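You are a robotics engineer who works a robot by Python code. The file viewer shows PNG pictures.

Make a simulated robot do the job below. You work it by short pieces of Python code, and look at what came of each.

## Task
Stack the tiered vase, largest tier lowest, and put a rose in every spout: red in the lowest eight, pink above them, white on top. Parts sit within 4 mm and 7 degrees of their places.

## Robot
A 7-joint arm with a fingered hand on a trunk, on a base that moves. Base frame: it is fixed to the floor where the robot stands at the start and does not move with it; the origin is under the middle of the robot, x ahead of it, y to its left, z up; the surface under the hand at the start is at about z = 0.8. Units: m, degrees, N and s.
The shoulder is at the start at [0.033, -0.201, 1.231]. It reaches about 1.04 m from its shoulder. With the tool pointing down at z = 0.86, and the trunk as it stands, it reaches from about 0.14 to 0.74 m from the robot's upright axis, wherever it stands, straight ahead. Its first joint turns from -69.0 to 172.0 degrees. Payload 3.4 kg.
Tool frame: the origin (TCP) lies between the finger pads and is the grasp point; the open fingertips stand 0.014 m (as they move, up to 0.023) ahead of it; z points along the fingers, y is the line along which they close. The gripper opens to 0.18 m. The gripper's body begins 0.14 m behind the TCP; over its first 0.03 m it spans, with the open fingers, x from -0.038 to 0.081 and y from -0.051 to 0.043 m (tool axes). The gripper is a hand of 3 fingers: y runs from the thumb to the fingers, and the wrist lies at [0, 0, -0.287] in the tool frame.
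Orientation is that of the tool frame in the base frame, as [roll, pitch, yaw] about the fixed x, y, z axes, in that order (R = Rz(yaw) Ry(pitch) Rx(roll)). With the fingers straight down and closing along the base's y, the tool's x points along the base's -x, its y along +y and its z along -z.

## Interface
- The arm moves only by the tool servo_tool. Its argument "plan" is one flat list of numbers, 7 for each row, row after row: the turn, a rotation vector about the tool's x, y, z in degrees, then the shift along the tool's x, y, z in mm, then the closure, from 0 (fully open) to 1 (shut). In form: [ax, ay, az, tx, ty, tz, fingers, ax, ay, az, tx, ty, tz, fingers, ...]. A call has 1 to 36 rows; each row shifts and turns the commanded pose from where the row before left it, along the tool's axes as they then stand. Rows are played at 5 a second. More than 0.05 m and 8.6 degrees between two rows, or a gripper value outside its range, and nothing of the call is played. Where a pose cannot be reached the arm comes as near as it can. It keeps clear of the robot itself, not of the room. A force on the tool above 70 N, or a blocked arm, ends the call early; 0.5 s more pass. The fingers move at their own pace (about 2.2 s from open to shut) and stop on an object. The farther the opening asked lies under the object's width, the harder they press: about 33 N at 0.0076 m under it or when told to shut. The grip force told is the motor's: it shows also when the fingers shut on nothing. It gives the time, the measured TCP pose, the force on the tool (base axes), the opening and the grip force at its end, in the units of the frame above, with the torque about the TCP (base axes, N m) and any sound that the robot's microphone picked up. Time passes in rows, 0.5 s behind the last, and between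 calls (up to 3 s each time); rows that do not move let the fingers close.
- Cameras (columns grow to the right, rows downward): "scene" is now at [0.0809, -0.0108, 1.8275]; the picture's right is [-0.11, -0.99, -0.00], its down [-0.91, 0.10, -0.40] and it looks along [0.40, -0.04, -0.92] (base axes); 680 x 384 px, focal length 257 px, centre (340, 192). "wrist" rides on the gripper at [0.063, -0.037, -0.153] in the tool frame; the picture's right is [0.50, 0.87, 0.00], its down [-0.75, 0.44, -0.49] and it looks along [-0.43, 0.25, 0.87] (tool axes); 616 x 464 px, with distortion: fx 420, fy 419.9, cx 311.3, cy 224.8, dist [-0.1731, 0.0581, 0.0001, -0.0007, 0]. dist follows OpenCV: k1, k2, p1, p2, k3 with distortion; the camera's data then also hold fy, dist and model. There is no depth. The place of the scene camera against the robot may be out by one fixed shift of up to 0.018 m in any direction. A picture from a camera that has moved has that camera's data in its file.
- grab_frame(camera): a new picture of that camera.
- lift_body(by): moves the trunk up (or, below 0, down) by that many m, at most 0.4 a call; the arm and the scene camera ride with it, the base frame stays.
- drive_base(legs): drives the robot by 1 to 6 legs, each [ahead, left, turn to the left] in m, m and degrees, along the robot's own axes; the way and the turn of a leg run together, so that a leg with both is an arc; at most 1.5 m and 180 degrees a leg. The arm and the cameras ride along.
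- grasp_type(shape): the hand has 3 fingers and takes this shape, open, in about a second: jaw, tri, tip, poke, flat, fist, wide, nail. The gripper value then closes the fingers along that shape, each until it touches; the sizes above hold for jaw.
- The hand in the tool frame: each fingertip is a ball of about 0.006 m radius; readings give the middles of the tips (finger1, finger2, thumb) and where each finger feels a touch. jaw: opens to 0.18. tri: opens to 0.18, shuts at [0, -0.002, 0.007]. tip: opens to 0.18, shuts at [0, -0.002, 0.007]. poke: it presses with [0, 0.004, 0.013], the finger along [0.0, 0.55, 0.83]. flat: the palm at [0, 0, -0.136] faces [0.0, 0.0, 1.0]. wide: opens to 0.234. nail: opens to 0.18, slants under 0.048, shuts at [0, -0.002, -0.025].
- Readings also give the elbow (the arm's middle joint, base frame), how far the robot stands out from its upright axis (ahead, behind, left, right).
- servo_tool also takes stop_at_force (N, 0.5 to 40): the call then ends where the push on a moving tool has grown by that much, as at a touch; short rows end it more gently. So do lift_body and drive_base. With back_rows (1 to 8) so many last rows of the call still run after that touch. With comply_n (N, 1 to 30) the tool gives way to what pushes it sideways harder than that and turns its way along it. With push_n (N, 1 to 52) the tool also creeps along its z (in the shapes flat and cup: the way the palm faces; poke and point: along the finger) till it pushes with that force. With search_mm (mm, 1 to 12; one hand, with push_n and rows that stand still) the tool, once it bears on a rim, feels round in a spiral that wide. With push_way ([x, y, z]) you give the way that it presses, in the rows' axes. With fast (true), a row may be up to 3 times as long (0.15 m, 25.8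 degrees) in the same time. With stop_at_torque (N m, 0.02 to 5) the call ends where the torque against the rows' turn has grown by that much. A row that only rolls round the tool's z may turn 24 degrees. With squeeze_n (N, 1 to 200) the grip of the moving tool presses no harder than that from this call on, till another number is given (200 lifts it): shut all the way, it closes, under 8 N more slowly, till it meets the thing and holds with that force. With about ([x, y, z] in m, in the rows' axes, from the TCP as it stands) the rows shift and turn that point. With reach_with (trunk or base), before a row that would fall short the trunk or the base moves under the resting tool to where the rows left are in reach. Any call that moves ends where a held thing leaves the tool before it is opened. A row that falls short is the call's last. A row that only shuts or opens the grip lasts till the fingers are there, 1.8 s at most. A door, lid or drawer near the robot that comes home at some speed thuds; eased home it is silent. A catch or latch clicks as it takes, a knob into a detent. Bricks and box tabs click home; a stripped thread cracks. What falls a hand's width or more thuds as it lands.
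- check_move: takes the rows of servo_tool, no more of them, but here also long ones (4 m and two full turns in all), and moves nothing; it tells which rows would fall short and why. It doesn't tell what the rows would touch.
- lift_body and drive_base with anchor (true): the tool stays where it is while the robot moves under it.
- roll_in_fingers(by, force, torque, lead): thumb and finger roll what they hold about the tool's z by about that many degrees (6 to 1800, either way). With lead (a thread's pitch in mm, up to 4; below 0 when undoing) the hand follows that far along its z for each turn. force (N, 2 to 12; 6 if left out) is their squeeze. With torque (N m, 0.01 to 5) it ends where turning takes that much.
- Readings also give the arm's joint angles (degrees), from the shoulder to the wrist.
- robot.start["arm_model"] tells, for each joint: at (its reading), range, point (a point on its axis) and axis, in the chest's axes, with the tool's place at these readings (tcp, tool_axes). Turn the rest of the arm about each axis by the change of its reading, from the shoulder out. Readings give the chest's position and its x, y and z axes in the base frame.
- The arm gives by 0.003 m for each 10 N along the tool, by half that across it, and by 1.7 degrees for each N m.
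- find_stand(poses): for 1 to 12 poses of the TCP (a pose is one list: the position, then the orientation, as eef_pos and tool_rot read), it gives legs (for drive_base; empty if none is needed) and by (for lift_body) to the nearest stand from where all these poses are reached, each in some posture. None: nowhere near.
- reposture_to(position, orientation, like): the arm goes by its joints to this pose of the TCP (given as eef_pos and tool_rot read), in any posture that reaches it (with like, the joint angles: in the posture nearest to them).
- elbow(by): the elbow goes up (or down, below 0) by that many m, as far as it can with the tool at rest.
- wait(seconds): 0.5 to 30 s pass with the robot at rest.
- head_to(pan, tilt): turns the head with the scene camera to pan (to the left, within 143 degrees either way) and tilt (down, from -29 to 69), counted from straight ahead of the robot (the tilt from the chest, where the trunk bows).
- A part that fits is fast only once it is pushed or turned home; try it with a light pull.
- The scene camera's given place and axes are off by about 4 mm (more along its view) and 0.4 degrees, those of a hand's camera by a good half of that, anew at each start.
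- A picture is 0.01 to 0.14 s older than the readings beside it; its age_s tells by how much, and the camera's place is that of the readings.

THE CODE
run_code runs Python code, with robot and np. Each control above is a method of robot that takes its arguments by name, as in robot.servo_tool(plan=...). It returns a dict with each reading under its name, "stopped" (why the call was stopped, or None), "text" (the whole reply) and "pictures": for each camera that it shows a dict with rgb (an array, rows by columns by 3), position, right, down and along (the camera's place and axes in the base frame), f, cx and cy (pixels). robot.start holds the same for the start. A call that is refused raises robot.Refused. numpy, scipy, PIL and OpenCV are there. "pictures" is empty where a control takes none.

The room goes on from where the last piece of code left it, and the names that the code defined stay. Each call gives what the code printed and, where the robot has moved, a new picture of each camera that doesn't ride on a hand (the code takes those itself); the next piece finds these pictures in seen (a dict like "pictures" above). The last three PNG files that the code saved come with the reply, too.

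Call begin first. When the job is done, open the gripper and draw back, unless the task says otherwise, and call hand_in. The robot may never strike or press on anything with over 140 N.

Request:
begin()

```text
The code runs in /workdir/runs/start0.
clock: 0.0
eef_pos: [0.4561, 0.1073, 1.1524]
tool_rot: [-180.0, -0.1, 179.9]
contact_force: [-0.4, -0.1, 0.0]
moment: [-0.02, 0.01, -0.02]
gripper_width: 0.1799
gripper_force: 0.0
shape: jaw
fingertips: [[0.0833, 0.0484, 0.0071], [-0.0827, 0.0483, 0.0072], [0.0, -0.0953, 0.0071]]
joint angles: [133.8, 8.0, -114.6, 83.9, -47.0, 80.9, 153.1]
elbow: [0.3295, -0.2263, 1.4759]
trunk travel left (down, up): [-0.338, 0.204]
robot x, y, heading: [0.0007, -0.0002, -0.1]
stands out: [0.567, 0.255, 0.235, 0.305]
chest position: [0.0167, -0.0024, 1.2312]
chest axes: [[0.9989, 0.0001, -0.0465], [0.0, 1.0, 0.0019], [0.0465, -0.0019, 0.9989]]
head pan, tilt: [-6.3, 66.1]
at 0 s; pictures: scene
```

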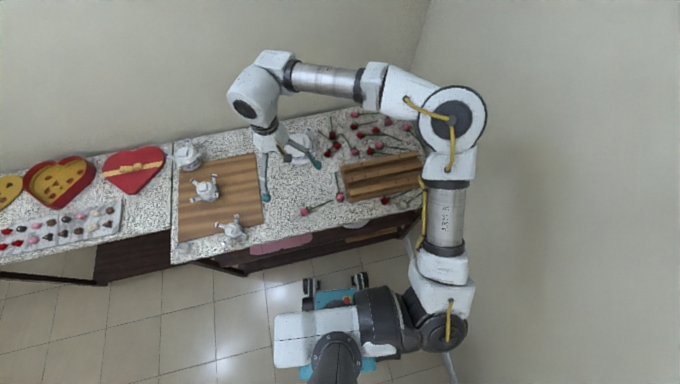

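```python
import numpy as np, cv2, json
from PIL import Image
s=robot.start
for k,v in s.items():
    if k!='pictures': print(k, v)
for k,v in s['pictures'].items():
    print(k,{a:b for a,b in v.items() if a!='rgb'})
r=robot.grab_frame(camera='wrist')
print(r['text'])
w=r['pictures']['wrist']
print({a:b for a,b in w.items() if a!='rgb'})
Image.fromarray(w['rgb']).resize((1232,928),Image.LANCZOS).save('w.png')
im=s['pictures']['scene']['rgb']
Image.fromarray(im[90:290,150:450]).resize((1500,1000),Image.LANCZOS).save('s.png')
```

```text
stopped None
text clock: 0.0
eef_pos: [0.4561, 0.1073, 1.1524]
tool_rot: [-180.0, -0.1, 179.9]
contact_force: [-0.4, -0.1, 0.0]
moment: [-0.02, 0.01, -0.02]
gripper_width: 0.1799
gripper_force: 0.0
shape: jaw
fingertips: [[0.0833, 0.0484, 0.0071], [-0.0827, 0.0483, 0.0072], [0.0, -0.0953, 0.0071]]
joint angles: [133.8, 8.0, -114.6, 83.9, -47.0, 80.9, 153.1]
elbow: [0.3295, -0.2263, 1.4759]
trunk travel left (down, up): [-0.338, 0.204]
robot x, y, heading: [0.0007, -0.0002, -0.1]
stands out: [0.567, 0.255, 0.235, 0.305]
chest position: [0.0167, -0.0024, 1.2312]
chest axes: [[0.9989, 0.0001, -0.0465], [0.0, 1.0, 0.0019], [0.0465, -0.0019, 0.9989]]
head pan, tilt: [-6.3, 66.1]
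clock 0.0
eef_pos [0.4561, 0.1073, 1.1524]
tool_rot [-180.0, -0.1, 179.9]
contact_force [-0.4, -0.1, 0.0]
moment [-0.02, 0.01, -0.02]
gripper_width 0.1799
gripper_force 0.0
shape jaw
fingertips [[0.0833, 0.0484, 0.0071], [-0.0827, 0.0483, 0.0072], [0.0, -0.0953, 0.0071]]
joint angles [133.8, 8.0, -114.6, 83.9, -47.0, 80.9, 153.1]
elbow [0.3295, -0.2263, 1.4759]
trunk travel left (down, up) [-0.338, 0.204]
robot x, y, heading [0.0007, -0.0002, -0.1]
stands out [0.567, 0.255, 0.235, 0.305]
chest position [0.0167, -0.0024, 1.2312]
chest axes [[0.9989, 0.0001, -0.0465], [0.0, 1.0, 0.0019], [0.0465, -0.0019, 0.9989]]
head pan, tilt [-6.3, 66.1]
arm_model {'at': [133.82, 7.97, -114.59, 83.88, -46.96, 80.87, 153.11], 'range': [[-66.0, 170.0], [-23.0, 147.0], [-147.0, 147.0], [2.0, 144.0], [-164.0, 164.0], [-115.0, 115.0], [-172.0, 172.0]], 'point': [[0.0161, -0.1237, 0.0007], [0.0161, -0.1987, 0.0008], [0.0983, -0.2145, 0.0803], [0.3024, -0.2226, 0.2588], [0.3754, -0.13, 0.2657], [0.4259, 0.1126, 0.2293], [0.4285, 0.1125, 0.1743]], 'axis': [[-0.0001, -1.0, 0.0019], [0.6947, -0.0014, -0.7193], [0.7124, -0.1374, 0.6882], [-0.5901, 0.4135, 0.6934], [0.4536, 0.8803, -0.139], [-0.8909, 0.4521, -0.0436], [0.0478, -0.0021, -0.9989]], 'slides': [False, False, False, False, False, False, False], 'tcp': [0.4396, 0.112, -0.0576], 'tool_axes': [[-0.9989, -0.0002, -0.0478], [-0.0001, 1.0, -0.0021], [0.0478, -0.0021, -0.9989]]}
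scene {'position': array([ 0.0809, -0.0108,  1.8275]), 'right': array([-0.1097, -0.994 , -0.0015]), 'down': array([-0.9098,  0.1011, -0.4025]), 'along': array([ 0.4002, -0.0428, -0.9154]), 'f': 257.2, 'cx': 340.0, 'cy': 192.0, 'age_s': 0.04}
wrist {'position': array([0.3936, 0.0707, 1.3045]), 'right': array([-0.5005,  0.8657,  0.003 ]), 'down': array([0.755 , 0.4348, 0.4908]), 'along': array([ 0.4235,  0.248 , -0.8713]), 'f': 420.0, 'cx': 311.3, 'cy': 224.8, 'fy': 419.9, 'dist': array([-1.731e-01,  5.810e-02,  1.000e-04, -7.000e-04,  0.000e+00]), 'model': 'radial', 'age_s': 0.026}
taken
{'position': array([0.3936, 0.0707, 1.3045]), 'right': array([-0.5005,  0.8657,  0.003 ]), 'down': array([0.755 , 0.4348, 0.4908]), 'along': array([ 0.4235,  0.248 , -0.8713]), 'f': 420.0, 'cx': 311.3, 'cy': 224.8, 'fy': 419.9, 'dist': array([-1.731e-01,  5.810e-02,  1.000e-04, -7.000e-04,  0.000e+00]), 'model': 'radial', 'age_s': 0.026}
at 0 s; pictures: w.png, s.png
```

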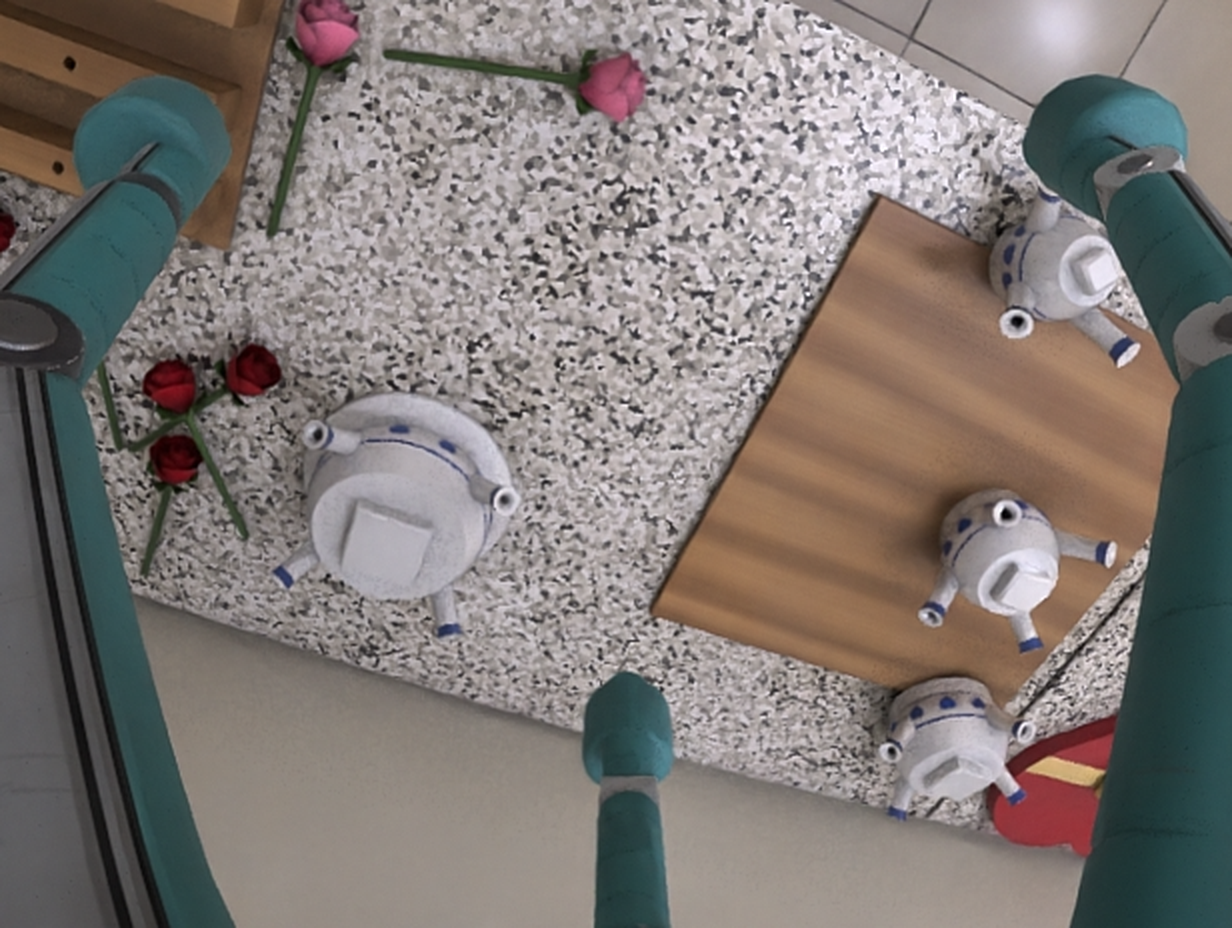

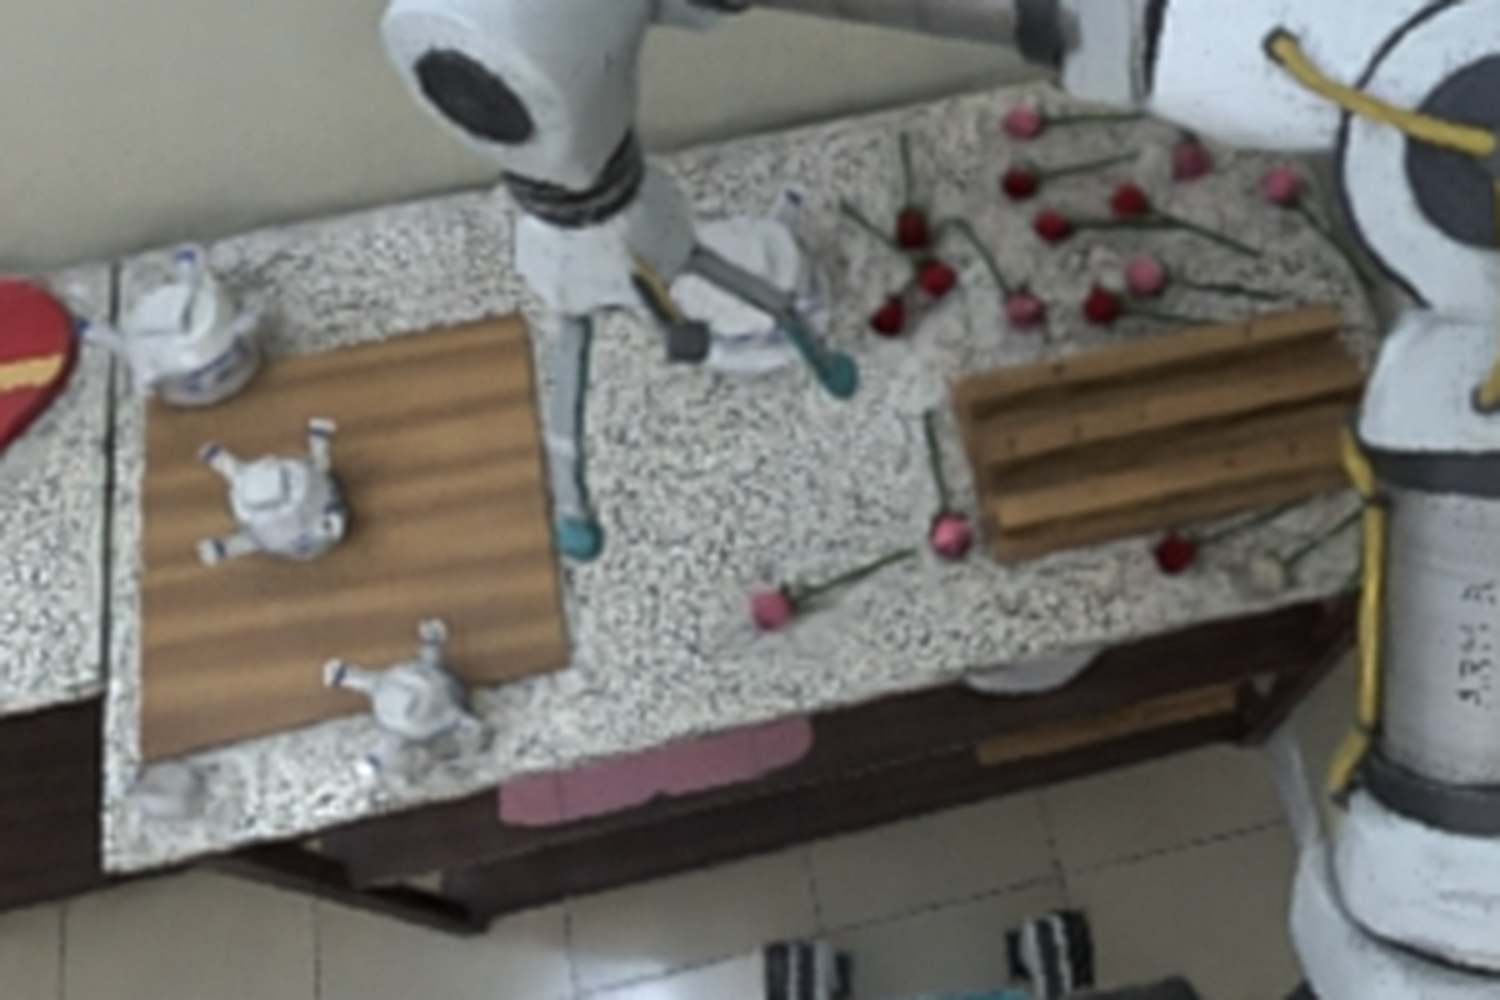

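```python
import time, os, pickle
lib = r'''
import numpy as np, cv2, time, pickle
from PIL import Image, ImageDraw
from scipy.spatial.transform import Rotation as Rot
np.set_printoptions(precision=4, suppress=True, linewidth=160)
A=np.array
def unit(v):
    v=A(v,float); return v/np.linalg.norm(v)
def rpy2R(r): return Rot.from_euler('xyz',r,degrees=True).as_matrix()
def R2rpy(R): return Rot.from_matrix(R).as_euler('xyz',degrees=True)
def rv(v): return Rot.from_rotvec(np.radians(A(v,float))).as_matrix()
def Rz(a): return rv([0,0,a])
def Ry(a): return rv([0,a,0])
def Rx(a): return rv([a,0,0])
RD=rpy2R([180,0,180])
def cam_R(c):
    R=np.stack([c['right'],c['down'],c['along']],1)
    u,_,vt=np.linalg.svd(R); return u@vt
def camK(c):
    return A([[c['f'],0,c['cx']],[0,c.get('fy',c['f']),c['cy']],[0,0,1.]]), A(c.get('dist',np.zeros(5)),float)
def proj(c,P):
    P=np.atleast_2d(A(P,float)); Q=(P-c['position'])@cam_R(c)
    K,D=camK(c)
    x=Q[:,0]/Q[:,2]; y=Q[:,1]/Q[:,2]; r2=x*x+y*y
    k=1+D[0]*r2+D[1]*r2*r2+D[4]*r2**3
    xd=x*k+2*D[2]*x*y+D[3]*(r2+2*x*x); yd=y*k+D[2]*(r2+2*y*y)+2*D[3]*x*y
    return np.stack([K[0,0]*xd+K[0,2],K[1,1]*yd+K[1,2]],1)
def ray(c,uv):
    K,D=camK(c); uv=np.atleast_2d(A(uv,float))
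    xd=(uv[:,0]-K[0,2])/K[0,0]; yd=(uv[:,1]-K[1,2])/K[1,1]
    x=xd.copy(); y=yd.copy()
    for i in range(20):
        r2=x*x+y*y; k=1+D[0]*r2+D[1]*r2*r2+D[4]*r2**3
        x=(xd-2*D[2]*x*y-D[3]*(r2+2*x*x))/k; y=(yd-D[2]*(r2+2*y*y)-2*D[3]*x*y)/k
    d=np.stack([x,y,np.ones_like(x)],1)@cam_R(c).T
    return d/np.linalg.norm(d,axis=1,keepdims=True)
def onz(c,uv,z):
    d=ray(c,uv); t=(z-c['position'][2])/d[:,2]
    return (c['position']+d*t[:,None]).squeeze()
def tri(obs):
    M=np.zeros((3,3)); b=np.zeros(3)
    for c,uv in obs:
        d=ray(c,uv)[0]; P=np.eye(3)-np.outer(d,d); M+=P; b+=P@c['position']
    X=np.linalg.solve(M,b)
    return X,[float(np.round(np.linalg.norm(proj(c,X)[0]-A(uv)),1)) for c,uv in obs]
def view(c,name,box=None,s=2,pts=None,lines=None,grid=0,gain=1):
    im=c['rgb']
    if gain!=1: im=np.clip(im.astype(float)*gain,0,255).astype(np.uint8)
    if box is None: box=(0,0,im.shape[1],im.shape[0])
    x0,y0,x1,y1=[int(round(v)) for v in box]
    I=Image.fromarray(im).crop((x0,y0,x1,y1)).resize((int((x1-x0)*s),int((y1-y0)*s)),Image.BICUBIC)
    d=ImageDraw.Draw(I)
    f=lambda p:((p[0]-x0+.5)*s-.5,(p[1]-y0+.5)*s-.5)
    if grid:
        for x in range((x0//grid+1)*grid,x1,grid):
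            d.line([f((x,y0)),(f((x,y0))[0],8)],fill=(255,255,0)); d.text((f((x,y0))[0]+2,8),str(x),fill=(255,255,0))
        for y in range((y0//grid+1)*grid,y1,grid):
            d.line([f((x0,y)),(8,f((x0,y))[1])],fill=(255,255,0)); d.text((10,f((x0,y))[1]-5),str(y),fill=(255,255,0))
    if lines is not None:
        for L in lines:
            q=proj(c,L); d.line([f(p) for p in q],fill=(255,128,0),width=1)
    if pts is not None:
        for i,p in enumerate(proj(c,pts)):
            x,y=f(p); d.line([x-4,y,x+4,y],fill=(0,255,255)); d.line([x,y-4,x,y+4],fill=(0,255,255)); d.text((x+4,y+2),str(i),fill=(0,255,255))
    if name: I.save(name)
    return I
def sheet(Is,name,cols=2):
    w=max(i.size[0] for i in Is); h=max(i.size[1] for i in Is); n=len(Is)
    S=Image.new('RGB',(w*min(cols,n),h*((n+cols-1)//cols)))
    for k,i in enumerate(Is): S.paste(i,((k%cols)*w,(k//cols)*h))
    S.save(name)
def ortho(c,z,xr,yr,res=0.001,name=None,grid=0.05):
    # picture up = +x, left = +y
    xs=np.arange(xr[1],xr[0],-res); ys=np.arange(yr[1],yr[0],-res)
    X,Y=np.meshgrid(xs,ys,indexing='ij'); P=np.stack([X.ravel(),Y.ravel(),np.full(X.size,z)],1)
    q=proj(c,P).astype(np.float32); Q=(P-c['position'])@cam_R(c)
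    q[(Q[:,2]<0.01)|(np.hypot(Q[:,0],Q[:,1])>1.7*Q[:,2])]=-10
    im=cv2.remap(c['rgb'],q[:,0].reshape(X.shape),q[:,1].reshape(X.shape),cv2.INTER_CUBIC)
    I=Image.fromarray(im); d=ImageDraw.Draw(I)
    if grid:
        for x in np.arange(np.ceil(xr[0]/grid)*grid,xr[1],grid):
            r=(xr[1]-x)/res; d.text((2,r-5),'%.2f'%x,fill=(255,255,0))
            for y in np.arange(np.ceil(yr[0]/grid)*grid,yr[1],grid):
                cc=(yr[1]-y)/res; d.line([cc-3,r,cc+3,r],fill=(0,255,255)); d.line([cc,r-3,cc,r+3],fill=(0,255,255))
        for y in np.arange(np.ceil(yr[0]/grid)*grid,yr[1],grid):
            d.text(((yr[1]-y)/res-12,2),'%.2f'%y,fill=(255,255,0))
    if name: I.save(name)
    return I
'''
open('lib.py','w').write(lib); exec(lib)
class S: pass
S.r=robot.start; S.g=0.0
def upd(r):
    if 'eef_pos' in r: S.r=r
    return r
def pose(): return A(S.r['eef_pos'],float), rpy2R(S.r['tool_rot'])
def st(r=None):
    r=r or S.r
    print('t',r['clock'],'p',r['eef_pos'],'rot',r['tool_rot'],'F',r['contact_force'],'M',r['moment'],'w',r['gripper_width'],'gf',r['gripper_force'],'J',r['joint angles'],'stop',r['stopped'])
def rows_to(p0,R0,p1,R1,g,step=0.04,astep=7.5,nmin=1):
    dv=Rot.from_matrix(R0.T@R1).as_rotvec(); ang=np.degrees(np.linalg.norm(dv))
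    n=int(max(nmin,np.ceil(np.linalg.norm(p1-p0)/step-1e-9),np.ceil(ang/astep-1e-9)))
    rows=[]; R=R0.copy(); dR=Rot.from_rotvec(dv/n).as_matrix()
    for i in range(n):
        t=R.T@(p1-p0)/n*1000
        rows.append([*np.degrees(dv/n),*t,g]); R=R@dR
    return rows
def flat(rows): return [float(x) for r in rows for x in r]
W={}
def snap(name=None):
    r=robot.grab_frame(camera='wrist'); c=r['pictures']['wrist']
    c['tp'],c['tR']=pose(); c['tips']=S.r.get('fingertips')
    if name: W[name]=c
    return c
p,R=pose()
print(robot.check_move(plan=flat(rows_to(p,R,p+A([0,-0.3,0]),R,0)))) 
c=s['pictures']['scene']
ortho(c,0.8,(0.1,0.85),(-0.6,0.9),res=0.001,name='o.png')
W['w0']=w
```

```text
{'stopped': None, 'text': 'every row is in reach\nfingertips at the last pose, as now bent (base frame): [[0.374, -0.143, 1.146], [0.54, -0.143, 1.146], [0.457, -0.287, 1.146]]', 'every row is in reach': '', 'fingertips at the last pose, as now bent (base frame)': [[0.374, -0.143, 1.146], [0.54, -0.143, 1.146], [0.457, -0.287, 1.146]], 'pictures': {}}
at 0 s; pictures: scene, o.png
```

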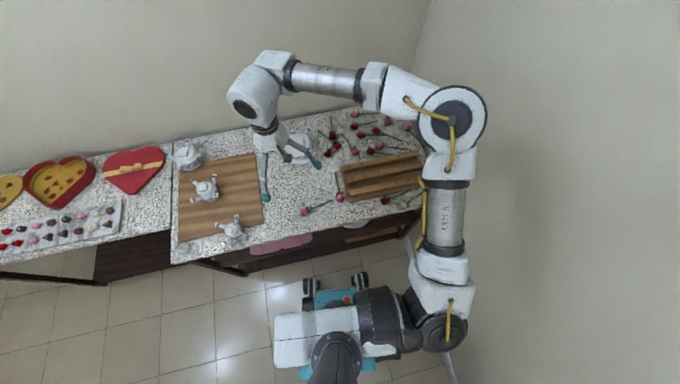

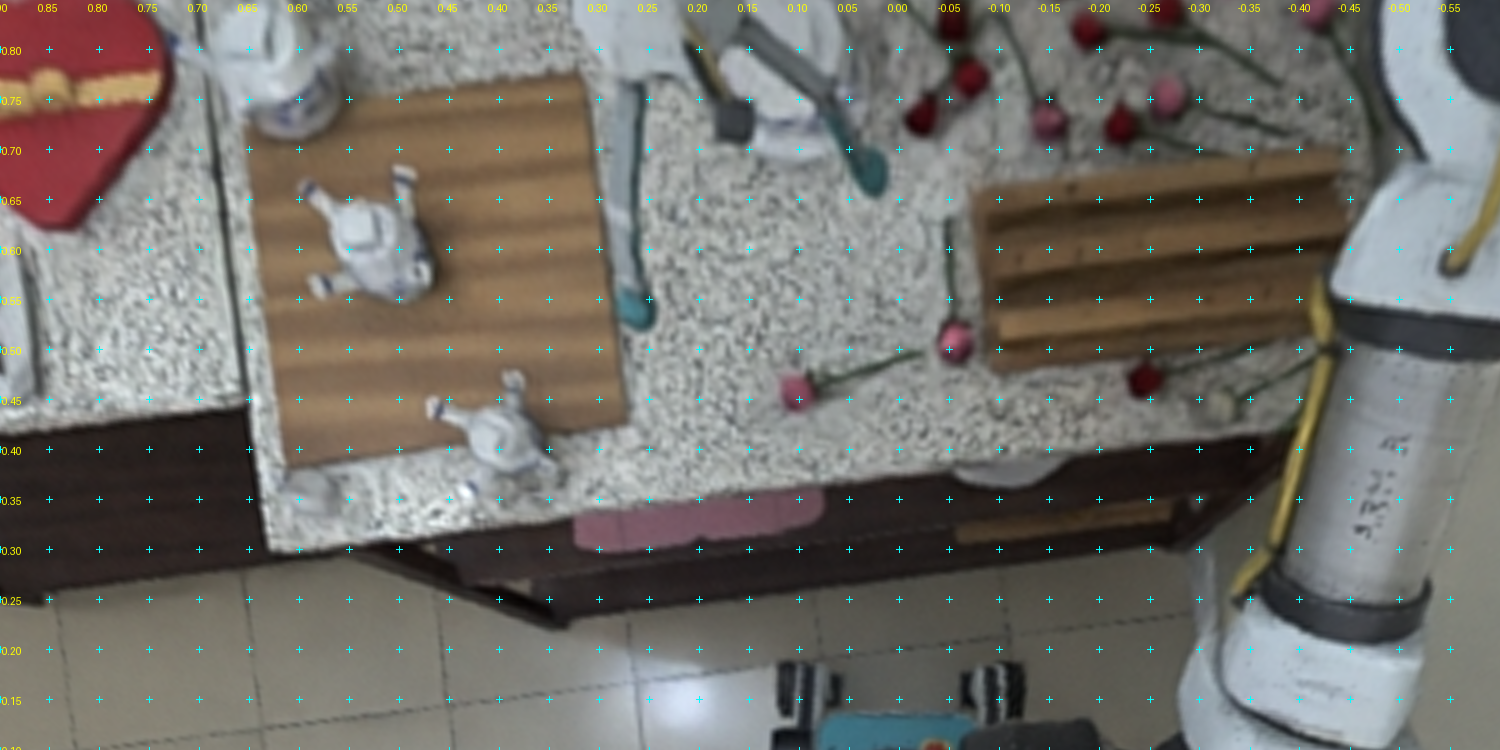

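```python
def servo(rows,**kw):
    r=None
    for i in range(0,len(rows),36):
        r=upd(robot.servo_tool(plan=flat(rows[i:i+36]),**kw))
        if r['stopped']: print('STOP',r['stopped']); break
    S.g=rows[-1][6]
    return r
def chk(p1,R1,p0=None,R0=None):
    p,R=pose()
    if p0 is not None: p,R=A(p0,float),R0
    rows=rows_to(p,R,A(p1,float),R1,S.g,0.05,8.5)
    if len(rows)>36: rows=rows_to(p,R,A(p1,float),R1,S.g,0.15,20)
    return robot.check_move(plan=flat(rows))['text']
def goto(p1,R1=None,g=None,step=0.03,astep=6,check=True,**kw):
    p,R=pose(); p1=A(p1,float)
    if R1 is None: R1=R
    if g is None: g=S.g
    if check:
        t=chk(p1,R1)
        if not t.startswith('every row is in reach'):
            print('NOT MOVED:',t); return None
    r=servo(rows_to(p,R,p1,R1,g,step,astep),**kw)
    p,R=pose(); e=np.linalg.norm(p-p1); ea=np.degrees(Rot.from_matrix(R.T@R1).magnitude())
    if e>0.003 or ea>1.5: print('goto error',p-p1,ea)
    return r
r=goto([0.36,0.36,1.12],RD); st()
print(r['text'])
c=snap('a1'); I1=view(c,None,s=1.5,grid=50)
r=goto([0.30,0.46,1.08],RD); st()
c=snap('a2'); I2=view(c,None,s=1.5,grid=50)
sheet([I1,I2],'w.png')
```

```text
NOT MOVED: would fall short: row 6 (row 6: joint 2 at its end (1 is at the shoulder); short by 0.023 m and 0.0 degrees; no clear posture reaches the last pose from here; it does with the base 0.071 m ahead and 0.071 to the left; it does with the tool turned by [11.0, 11.0, 0.0] degrees about the base axes; with reach_with the robot looks for a place from which the rows are in reach)
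fingertips at the last pose, as now bent (base frame): [[0.276, 0.409, 1.114], [0.442, 0.41, 1.114], [0.359, 0.265, 1.114]]
t 0.0 p [0.4561, 0.1073, 1.1524] rot [-180.0, -0.1, 179.9] F [-0.4, -0.1, 0.0] M [-0.02, 0.01, -0.02] w 0.1799 gf 0.0 J [133.8, 8.0, -114.6, 83.9, -47.0, 80.9, 153.1] stop None
Traceback (most recent call last):
  File "code3", line 28, in <module>
    print(r['text'])
          ~^^^^^^^^
TypeError: 'NoneType' object is not subscriptable
at 0 s; pictures: scene
```

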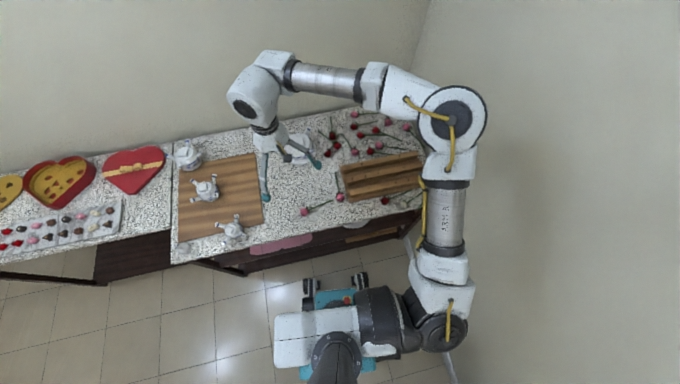

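```python
am=robot.start['arm_model']
Q0=A(am['at']); PT=A(am['point']); AX=A([unit(a) for a in am['axis']]); RNG=A(am['range'])
TCP0=A(am['tcp']); TA=A(am['tool_axes']).T
u,_,vt=np.linalg.svd(TA); TA=u@vt
def _rot(a,t):
    K=A([[0,-a[2],a[1]],[a[2],0,-a[0]],[-a[1],a[0],0]]); return np.eye(3)+np.sin(t)*K+(1-np.cos(t))*K@K
def fk_chest(q):
    R=np.eye(3); t=np.zeros(3); pts=[]; axs=[]
    for i in range(7):
        pts.append(R@PT[i]+t); axs.append(R@AX[i])
        Ri=_rot(AX[i],np.radians(q[i]-Q0[i]))
        t=t+R@(PT[i]-Ri@PT[i]); R=R@Ri
    return R@TCP0+t,R@TA,A(pts),A(axs)
def chest(r=None):
    r=r or S.r
    C=A(r['chest axes']).T; u,_,vt=np.linalg.svd(C); return A(r['chest position'],float),u@vt
def fk(q,ch=None):
    cp,C=ch or chest(); p,R,pts,axs=fk_chest(q)
    return C@p+cp,C@R,pts@C.T+cp,axs@C.T
p,R,pts,axs=fk(Q0); print(p,R2rpy(R)); print(pts)
p,R,pts,axs=fk_chest(np.zeros(7)); print(p,R,pts,axs,sep='\n')
Is=[]
for pan,tilt in [(0,69),(45,50),(-50,50),(100,55),(-110,55),(0,30)]:
    r=upd(robot.head_to(pan=pan,tilt=tilt))
    c=r['pictures'].get('scene') or robot.grab_frame(camera='scene')['pictures']['scene']
    W['h%d_%d'%(pan,tilt)]=c
    Is.append(view(c,None,s=1.2,grid=50))
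sheet(Is,'h.png')
r=upd(robot.head_to(pan=0,tilt=60))
```

```text
[0.4531 0.1098 1.1534] [-179.9888    0.0744 -179.9883]
[[ 0.0328 -0.1261  1.2309]
 [ 0.0328 -0.2011  1.2309]
 [ 0.1186 -0.217   1.3064]
 [ 0.3308 -0.2255  1.4752]
 [ 0.404  -0.1329  1.4789]
 [ 0.4528  0.1098  1.4407]
 [ 0.4528  0.1098  1.3856]]
[ 0.0193 -0.2669 -1.0262]
[[-0.      1.      0.0032]
 [ 1.      0.     -0.0019]
 [-0.0019  0.0032 -1.    ]]
[[ 0.0161 -0.1237  0.0007]
 [ 0.0161 -0.1987  0.0009]
 [ 0.0165 -0.1989 -0.1146]
 [ 0.0495 -0.1993 -0.3838]
 [ 0.0177 -0.1996 -0.4976]
 [ 0.0184 -0.2663 -0.739 ]
 [ 0.0186 -0.2664 -0.7941]]
[[-0.0001 -1.      0.0019]
 [-1.      0.0001 -0.0032]
 [ 0.0031 -0.0019 -1.    ]
 [-0.0001 -1.      0.0019]
 [ 0.0032 -0.0018 -1.    ]
 [ 0.     -1.      0.0019]
 [ 0.0032 -0.0019 -1.    ]]
at 15 s; pictures: scene, h.png
```

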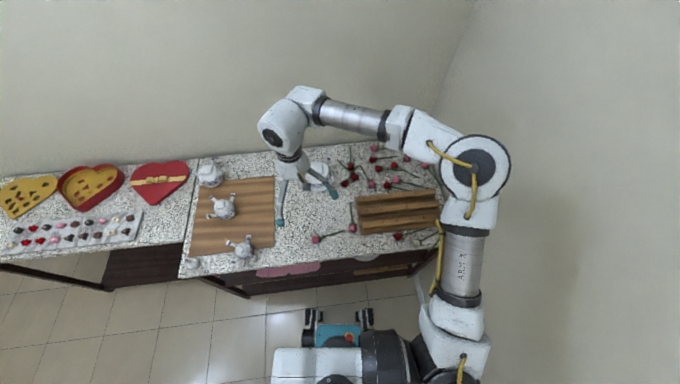

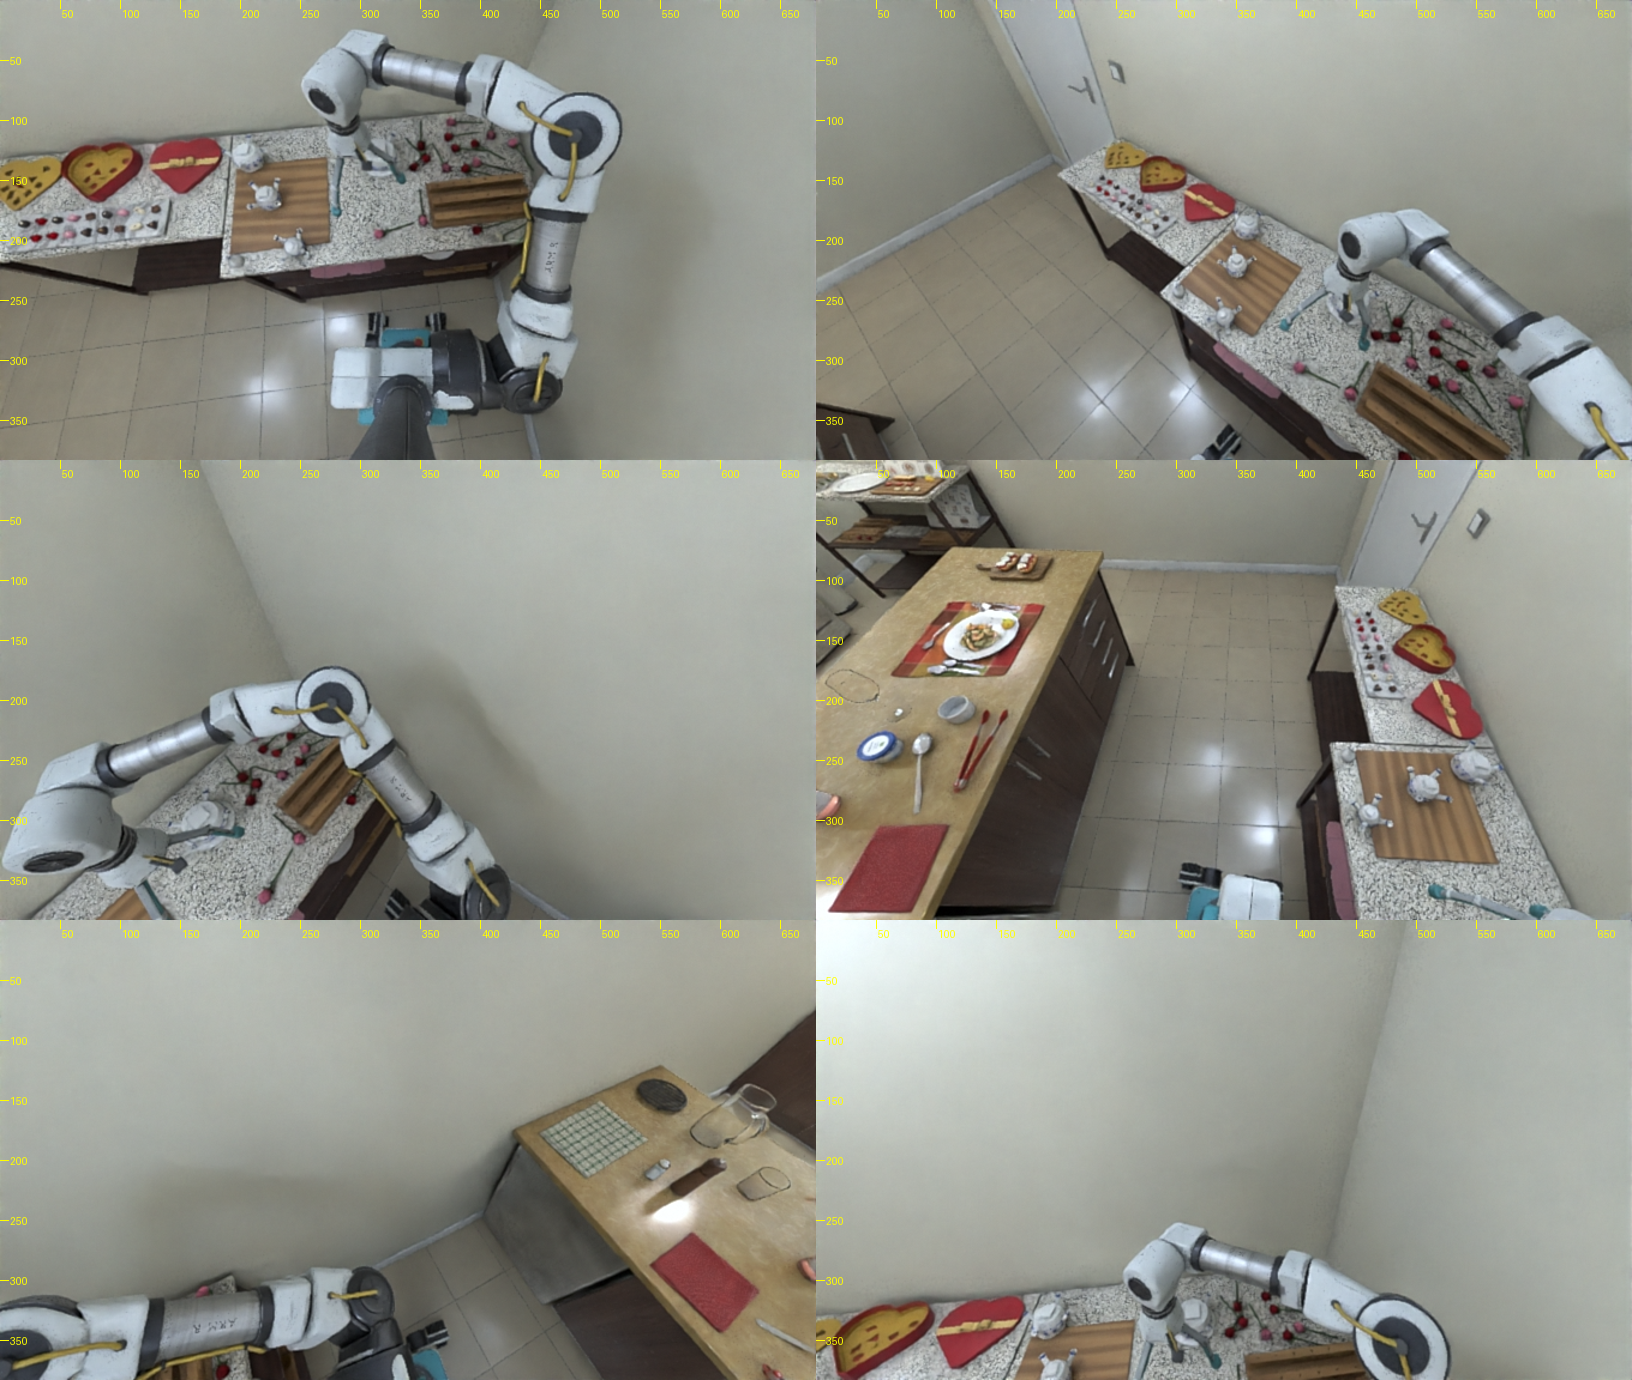

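```python
I1=ortho(W['h0_69'],0.0,(-0.7,1.1),(-0.9,1.2),res=0.0025,grid=0.1)
I2=ortho(W['h100_55'],0.0,(-0.7,1.1),(-0.9,1.2),res=0.0025,grid=0.1)
I3=ortho(W['h-110_55'],0.0,(-0.7,1.1),(-0.9,1.2),res=0.0025,grid=0.1)
I4=ortho(W['h45_50'],0.0,(-0.7,1.1),(-0.9,1.2),res=0.0025,grid=0.1)
sheet([I1,I2,I3,I4],'f.png')
ortho(W['h0_69'],0.8,(0.2,1.1),(-0.7,0.9),res=0.001,name='o.png')
```

```text
at 15 s; pictures: f.png, o.png
```

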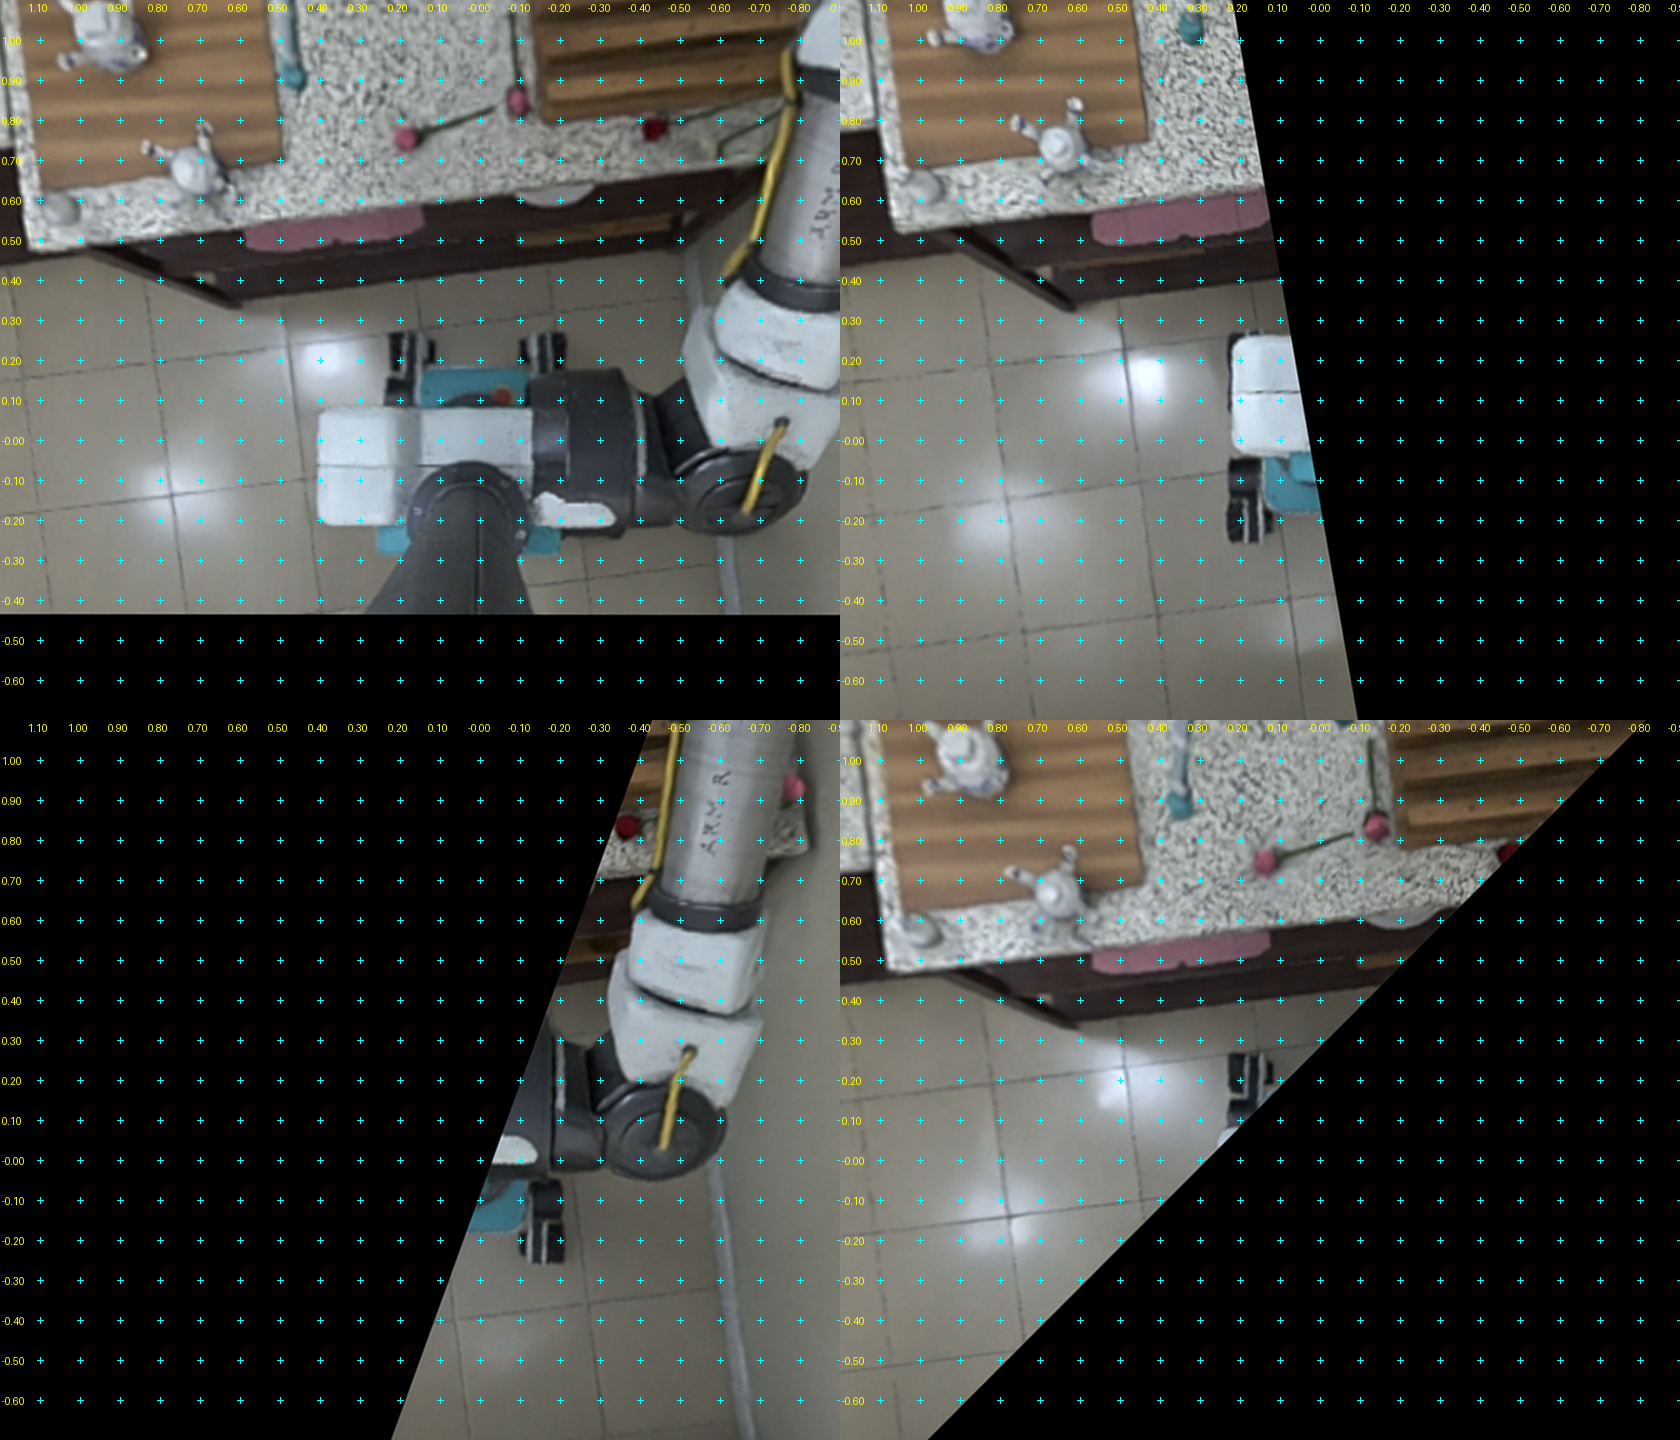

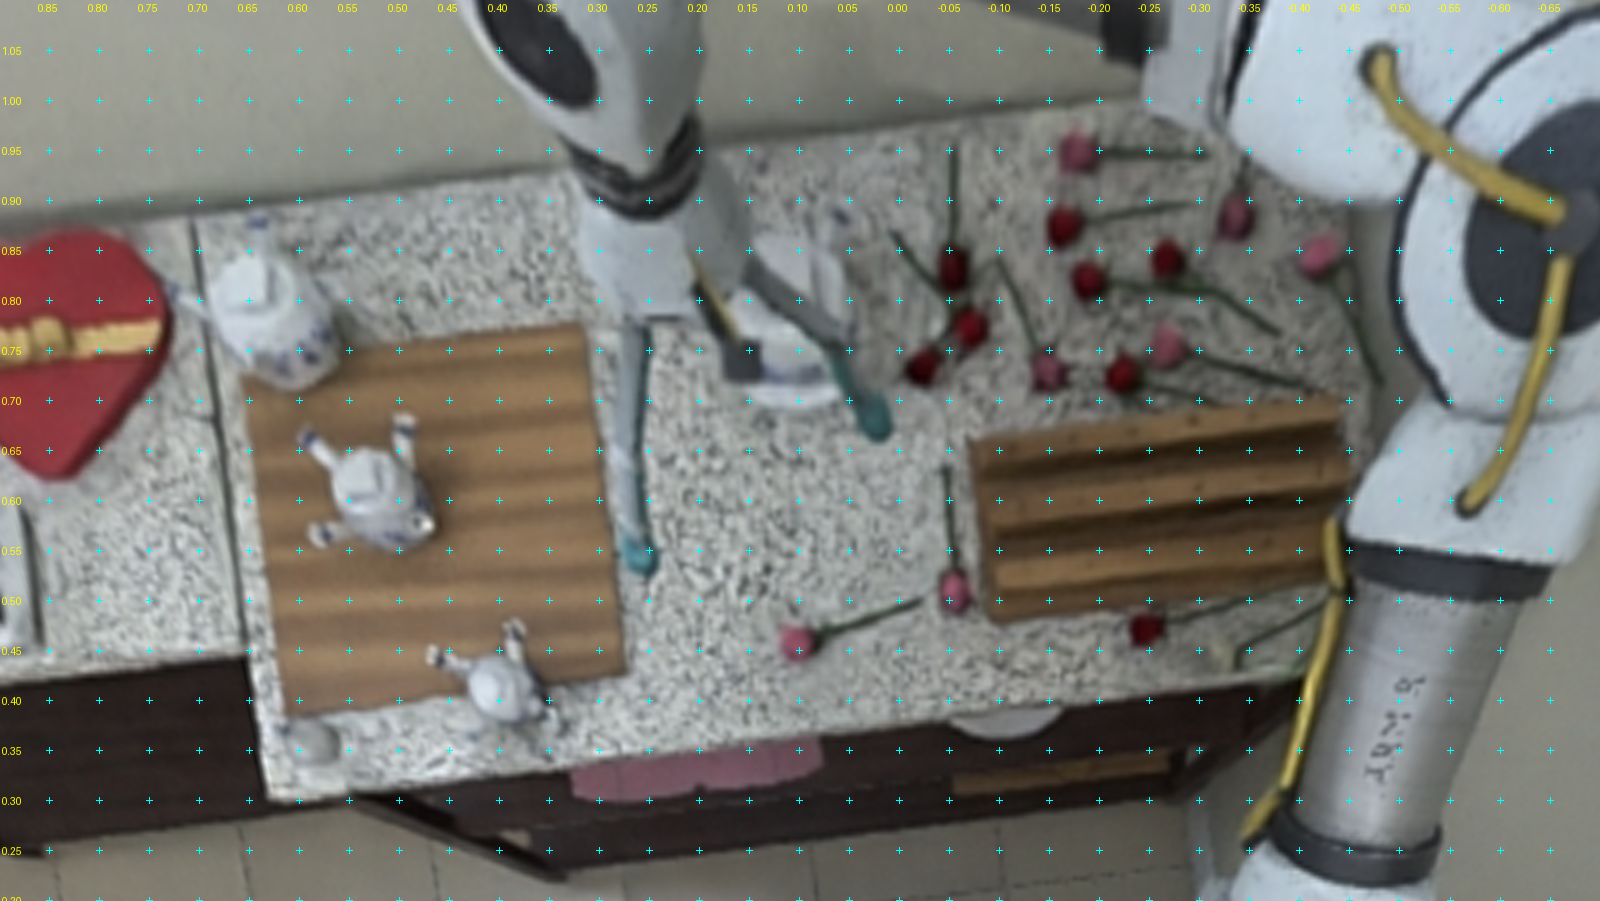

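```python
Is=[]
for nm,p,R in [('a1',[0.60,0.10,1.08],RD),('a2',[0.60,-0.08,1.08],RD),('a3',[0.55,-0.25,1.05],Rz(-25)@RD),('a4',[0.40,-0.25,1.05],Rz(-25)@RD)]:
    r=goto(p,R); st()
    if r is None: continue
    print(S.r['elbow'],S.r['stands out'],S.r['chest position'])
    c=snap(nm); Is.append(view(c,None,s=1.5,grid=50))
sheet(Is,'w.png')
```

```text
t 16.3 p [0.6005, 0.1013, 1.0798] rot [179.8, -0.3, -180.0] F [0.4, 0.1, -0.4] M [-0.01, 0.02, 0.01] w 0.1799 gf 0.0 J [120.1, 1.5, -120.5, 58.3, -50.8, 82.5, 136.4] stop None
[0.3819, -0.1831, 1.3946] [0.7, 0.255, 0.235, 0.275] [0.0172, -0.0021, 1.2313]
t 18.8 p [0.5995, -0.0803, 1.0811] rot [-180.0, 0.2, -180.0] F [0.6, -0.5, -0.2] M [-0.02, -0.02, 0.01] w 0.1799 gf 0.2 J [124.6, 24.0, -123.9, 75.7, -56.9, 80.5, 130.1] stop None
[0.3487, -0.3327, 1.4115] [0.693, 0.255, 0.235, 0.425] [0.0162, -0.0036, 1.2339]
t 20.6 p [0.5501, -0.2484, 1.0498] rot [-179.8, 0.2, 155.2] F [-0.1, -0.1, -1.0] M [0.04, -0.03, -0.03] w 0.1799 gf 0.1 J [127.4, 48.6, -125.3, 90.4, -67.9, 82.6, 148.1] stop None
[0.2684, -0.4702, 1.3735] [0.653, 0.255, 0.235, 0.557] [0.0178, 0.0009, 1.2314]
STOP stopped in row 4: the arm was blocked; the commanded pose is now the measured one
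goto error [0.1132 0.0153 0.0031] 0.8762995165651962
t 22.1 p [0.5132, -0.2347, 1.0531] rot [-179.4, 0.4, 155.5] F [0.3, -0.7, -0.2] M [-0.02, 0.03, -0.02] w 0.1799 gf 0.0 J [129.3, 51.7, -125.1, 97.1, -69.1, 83.0, 151.8] stop stopped in row 4: the arm was blocked; the commanded pose is now the measured one
[0.2495, -0.4861, 1.3733] [0.616, 0.255, 0.237, 0.561] [0.014, 0.01, 1.2311]
at 22 s; hardest press of base, trunk or arm so far: 36 N; pictures: scene, w.png
```

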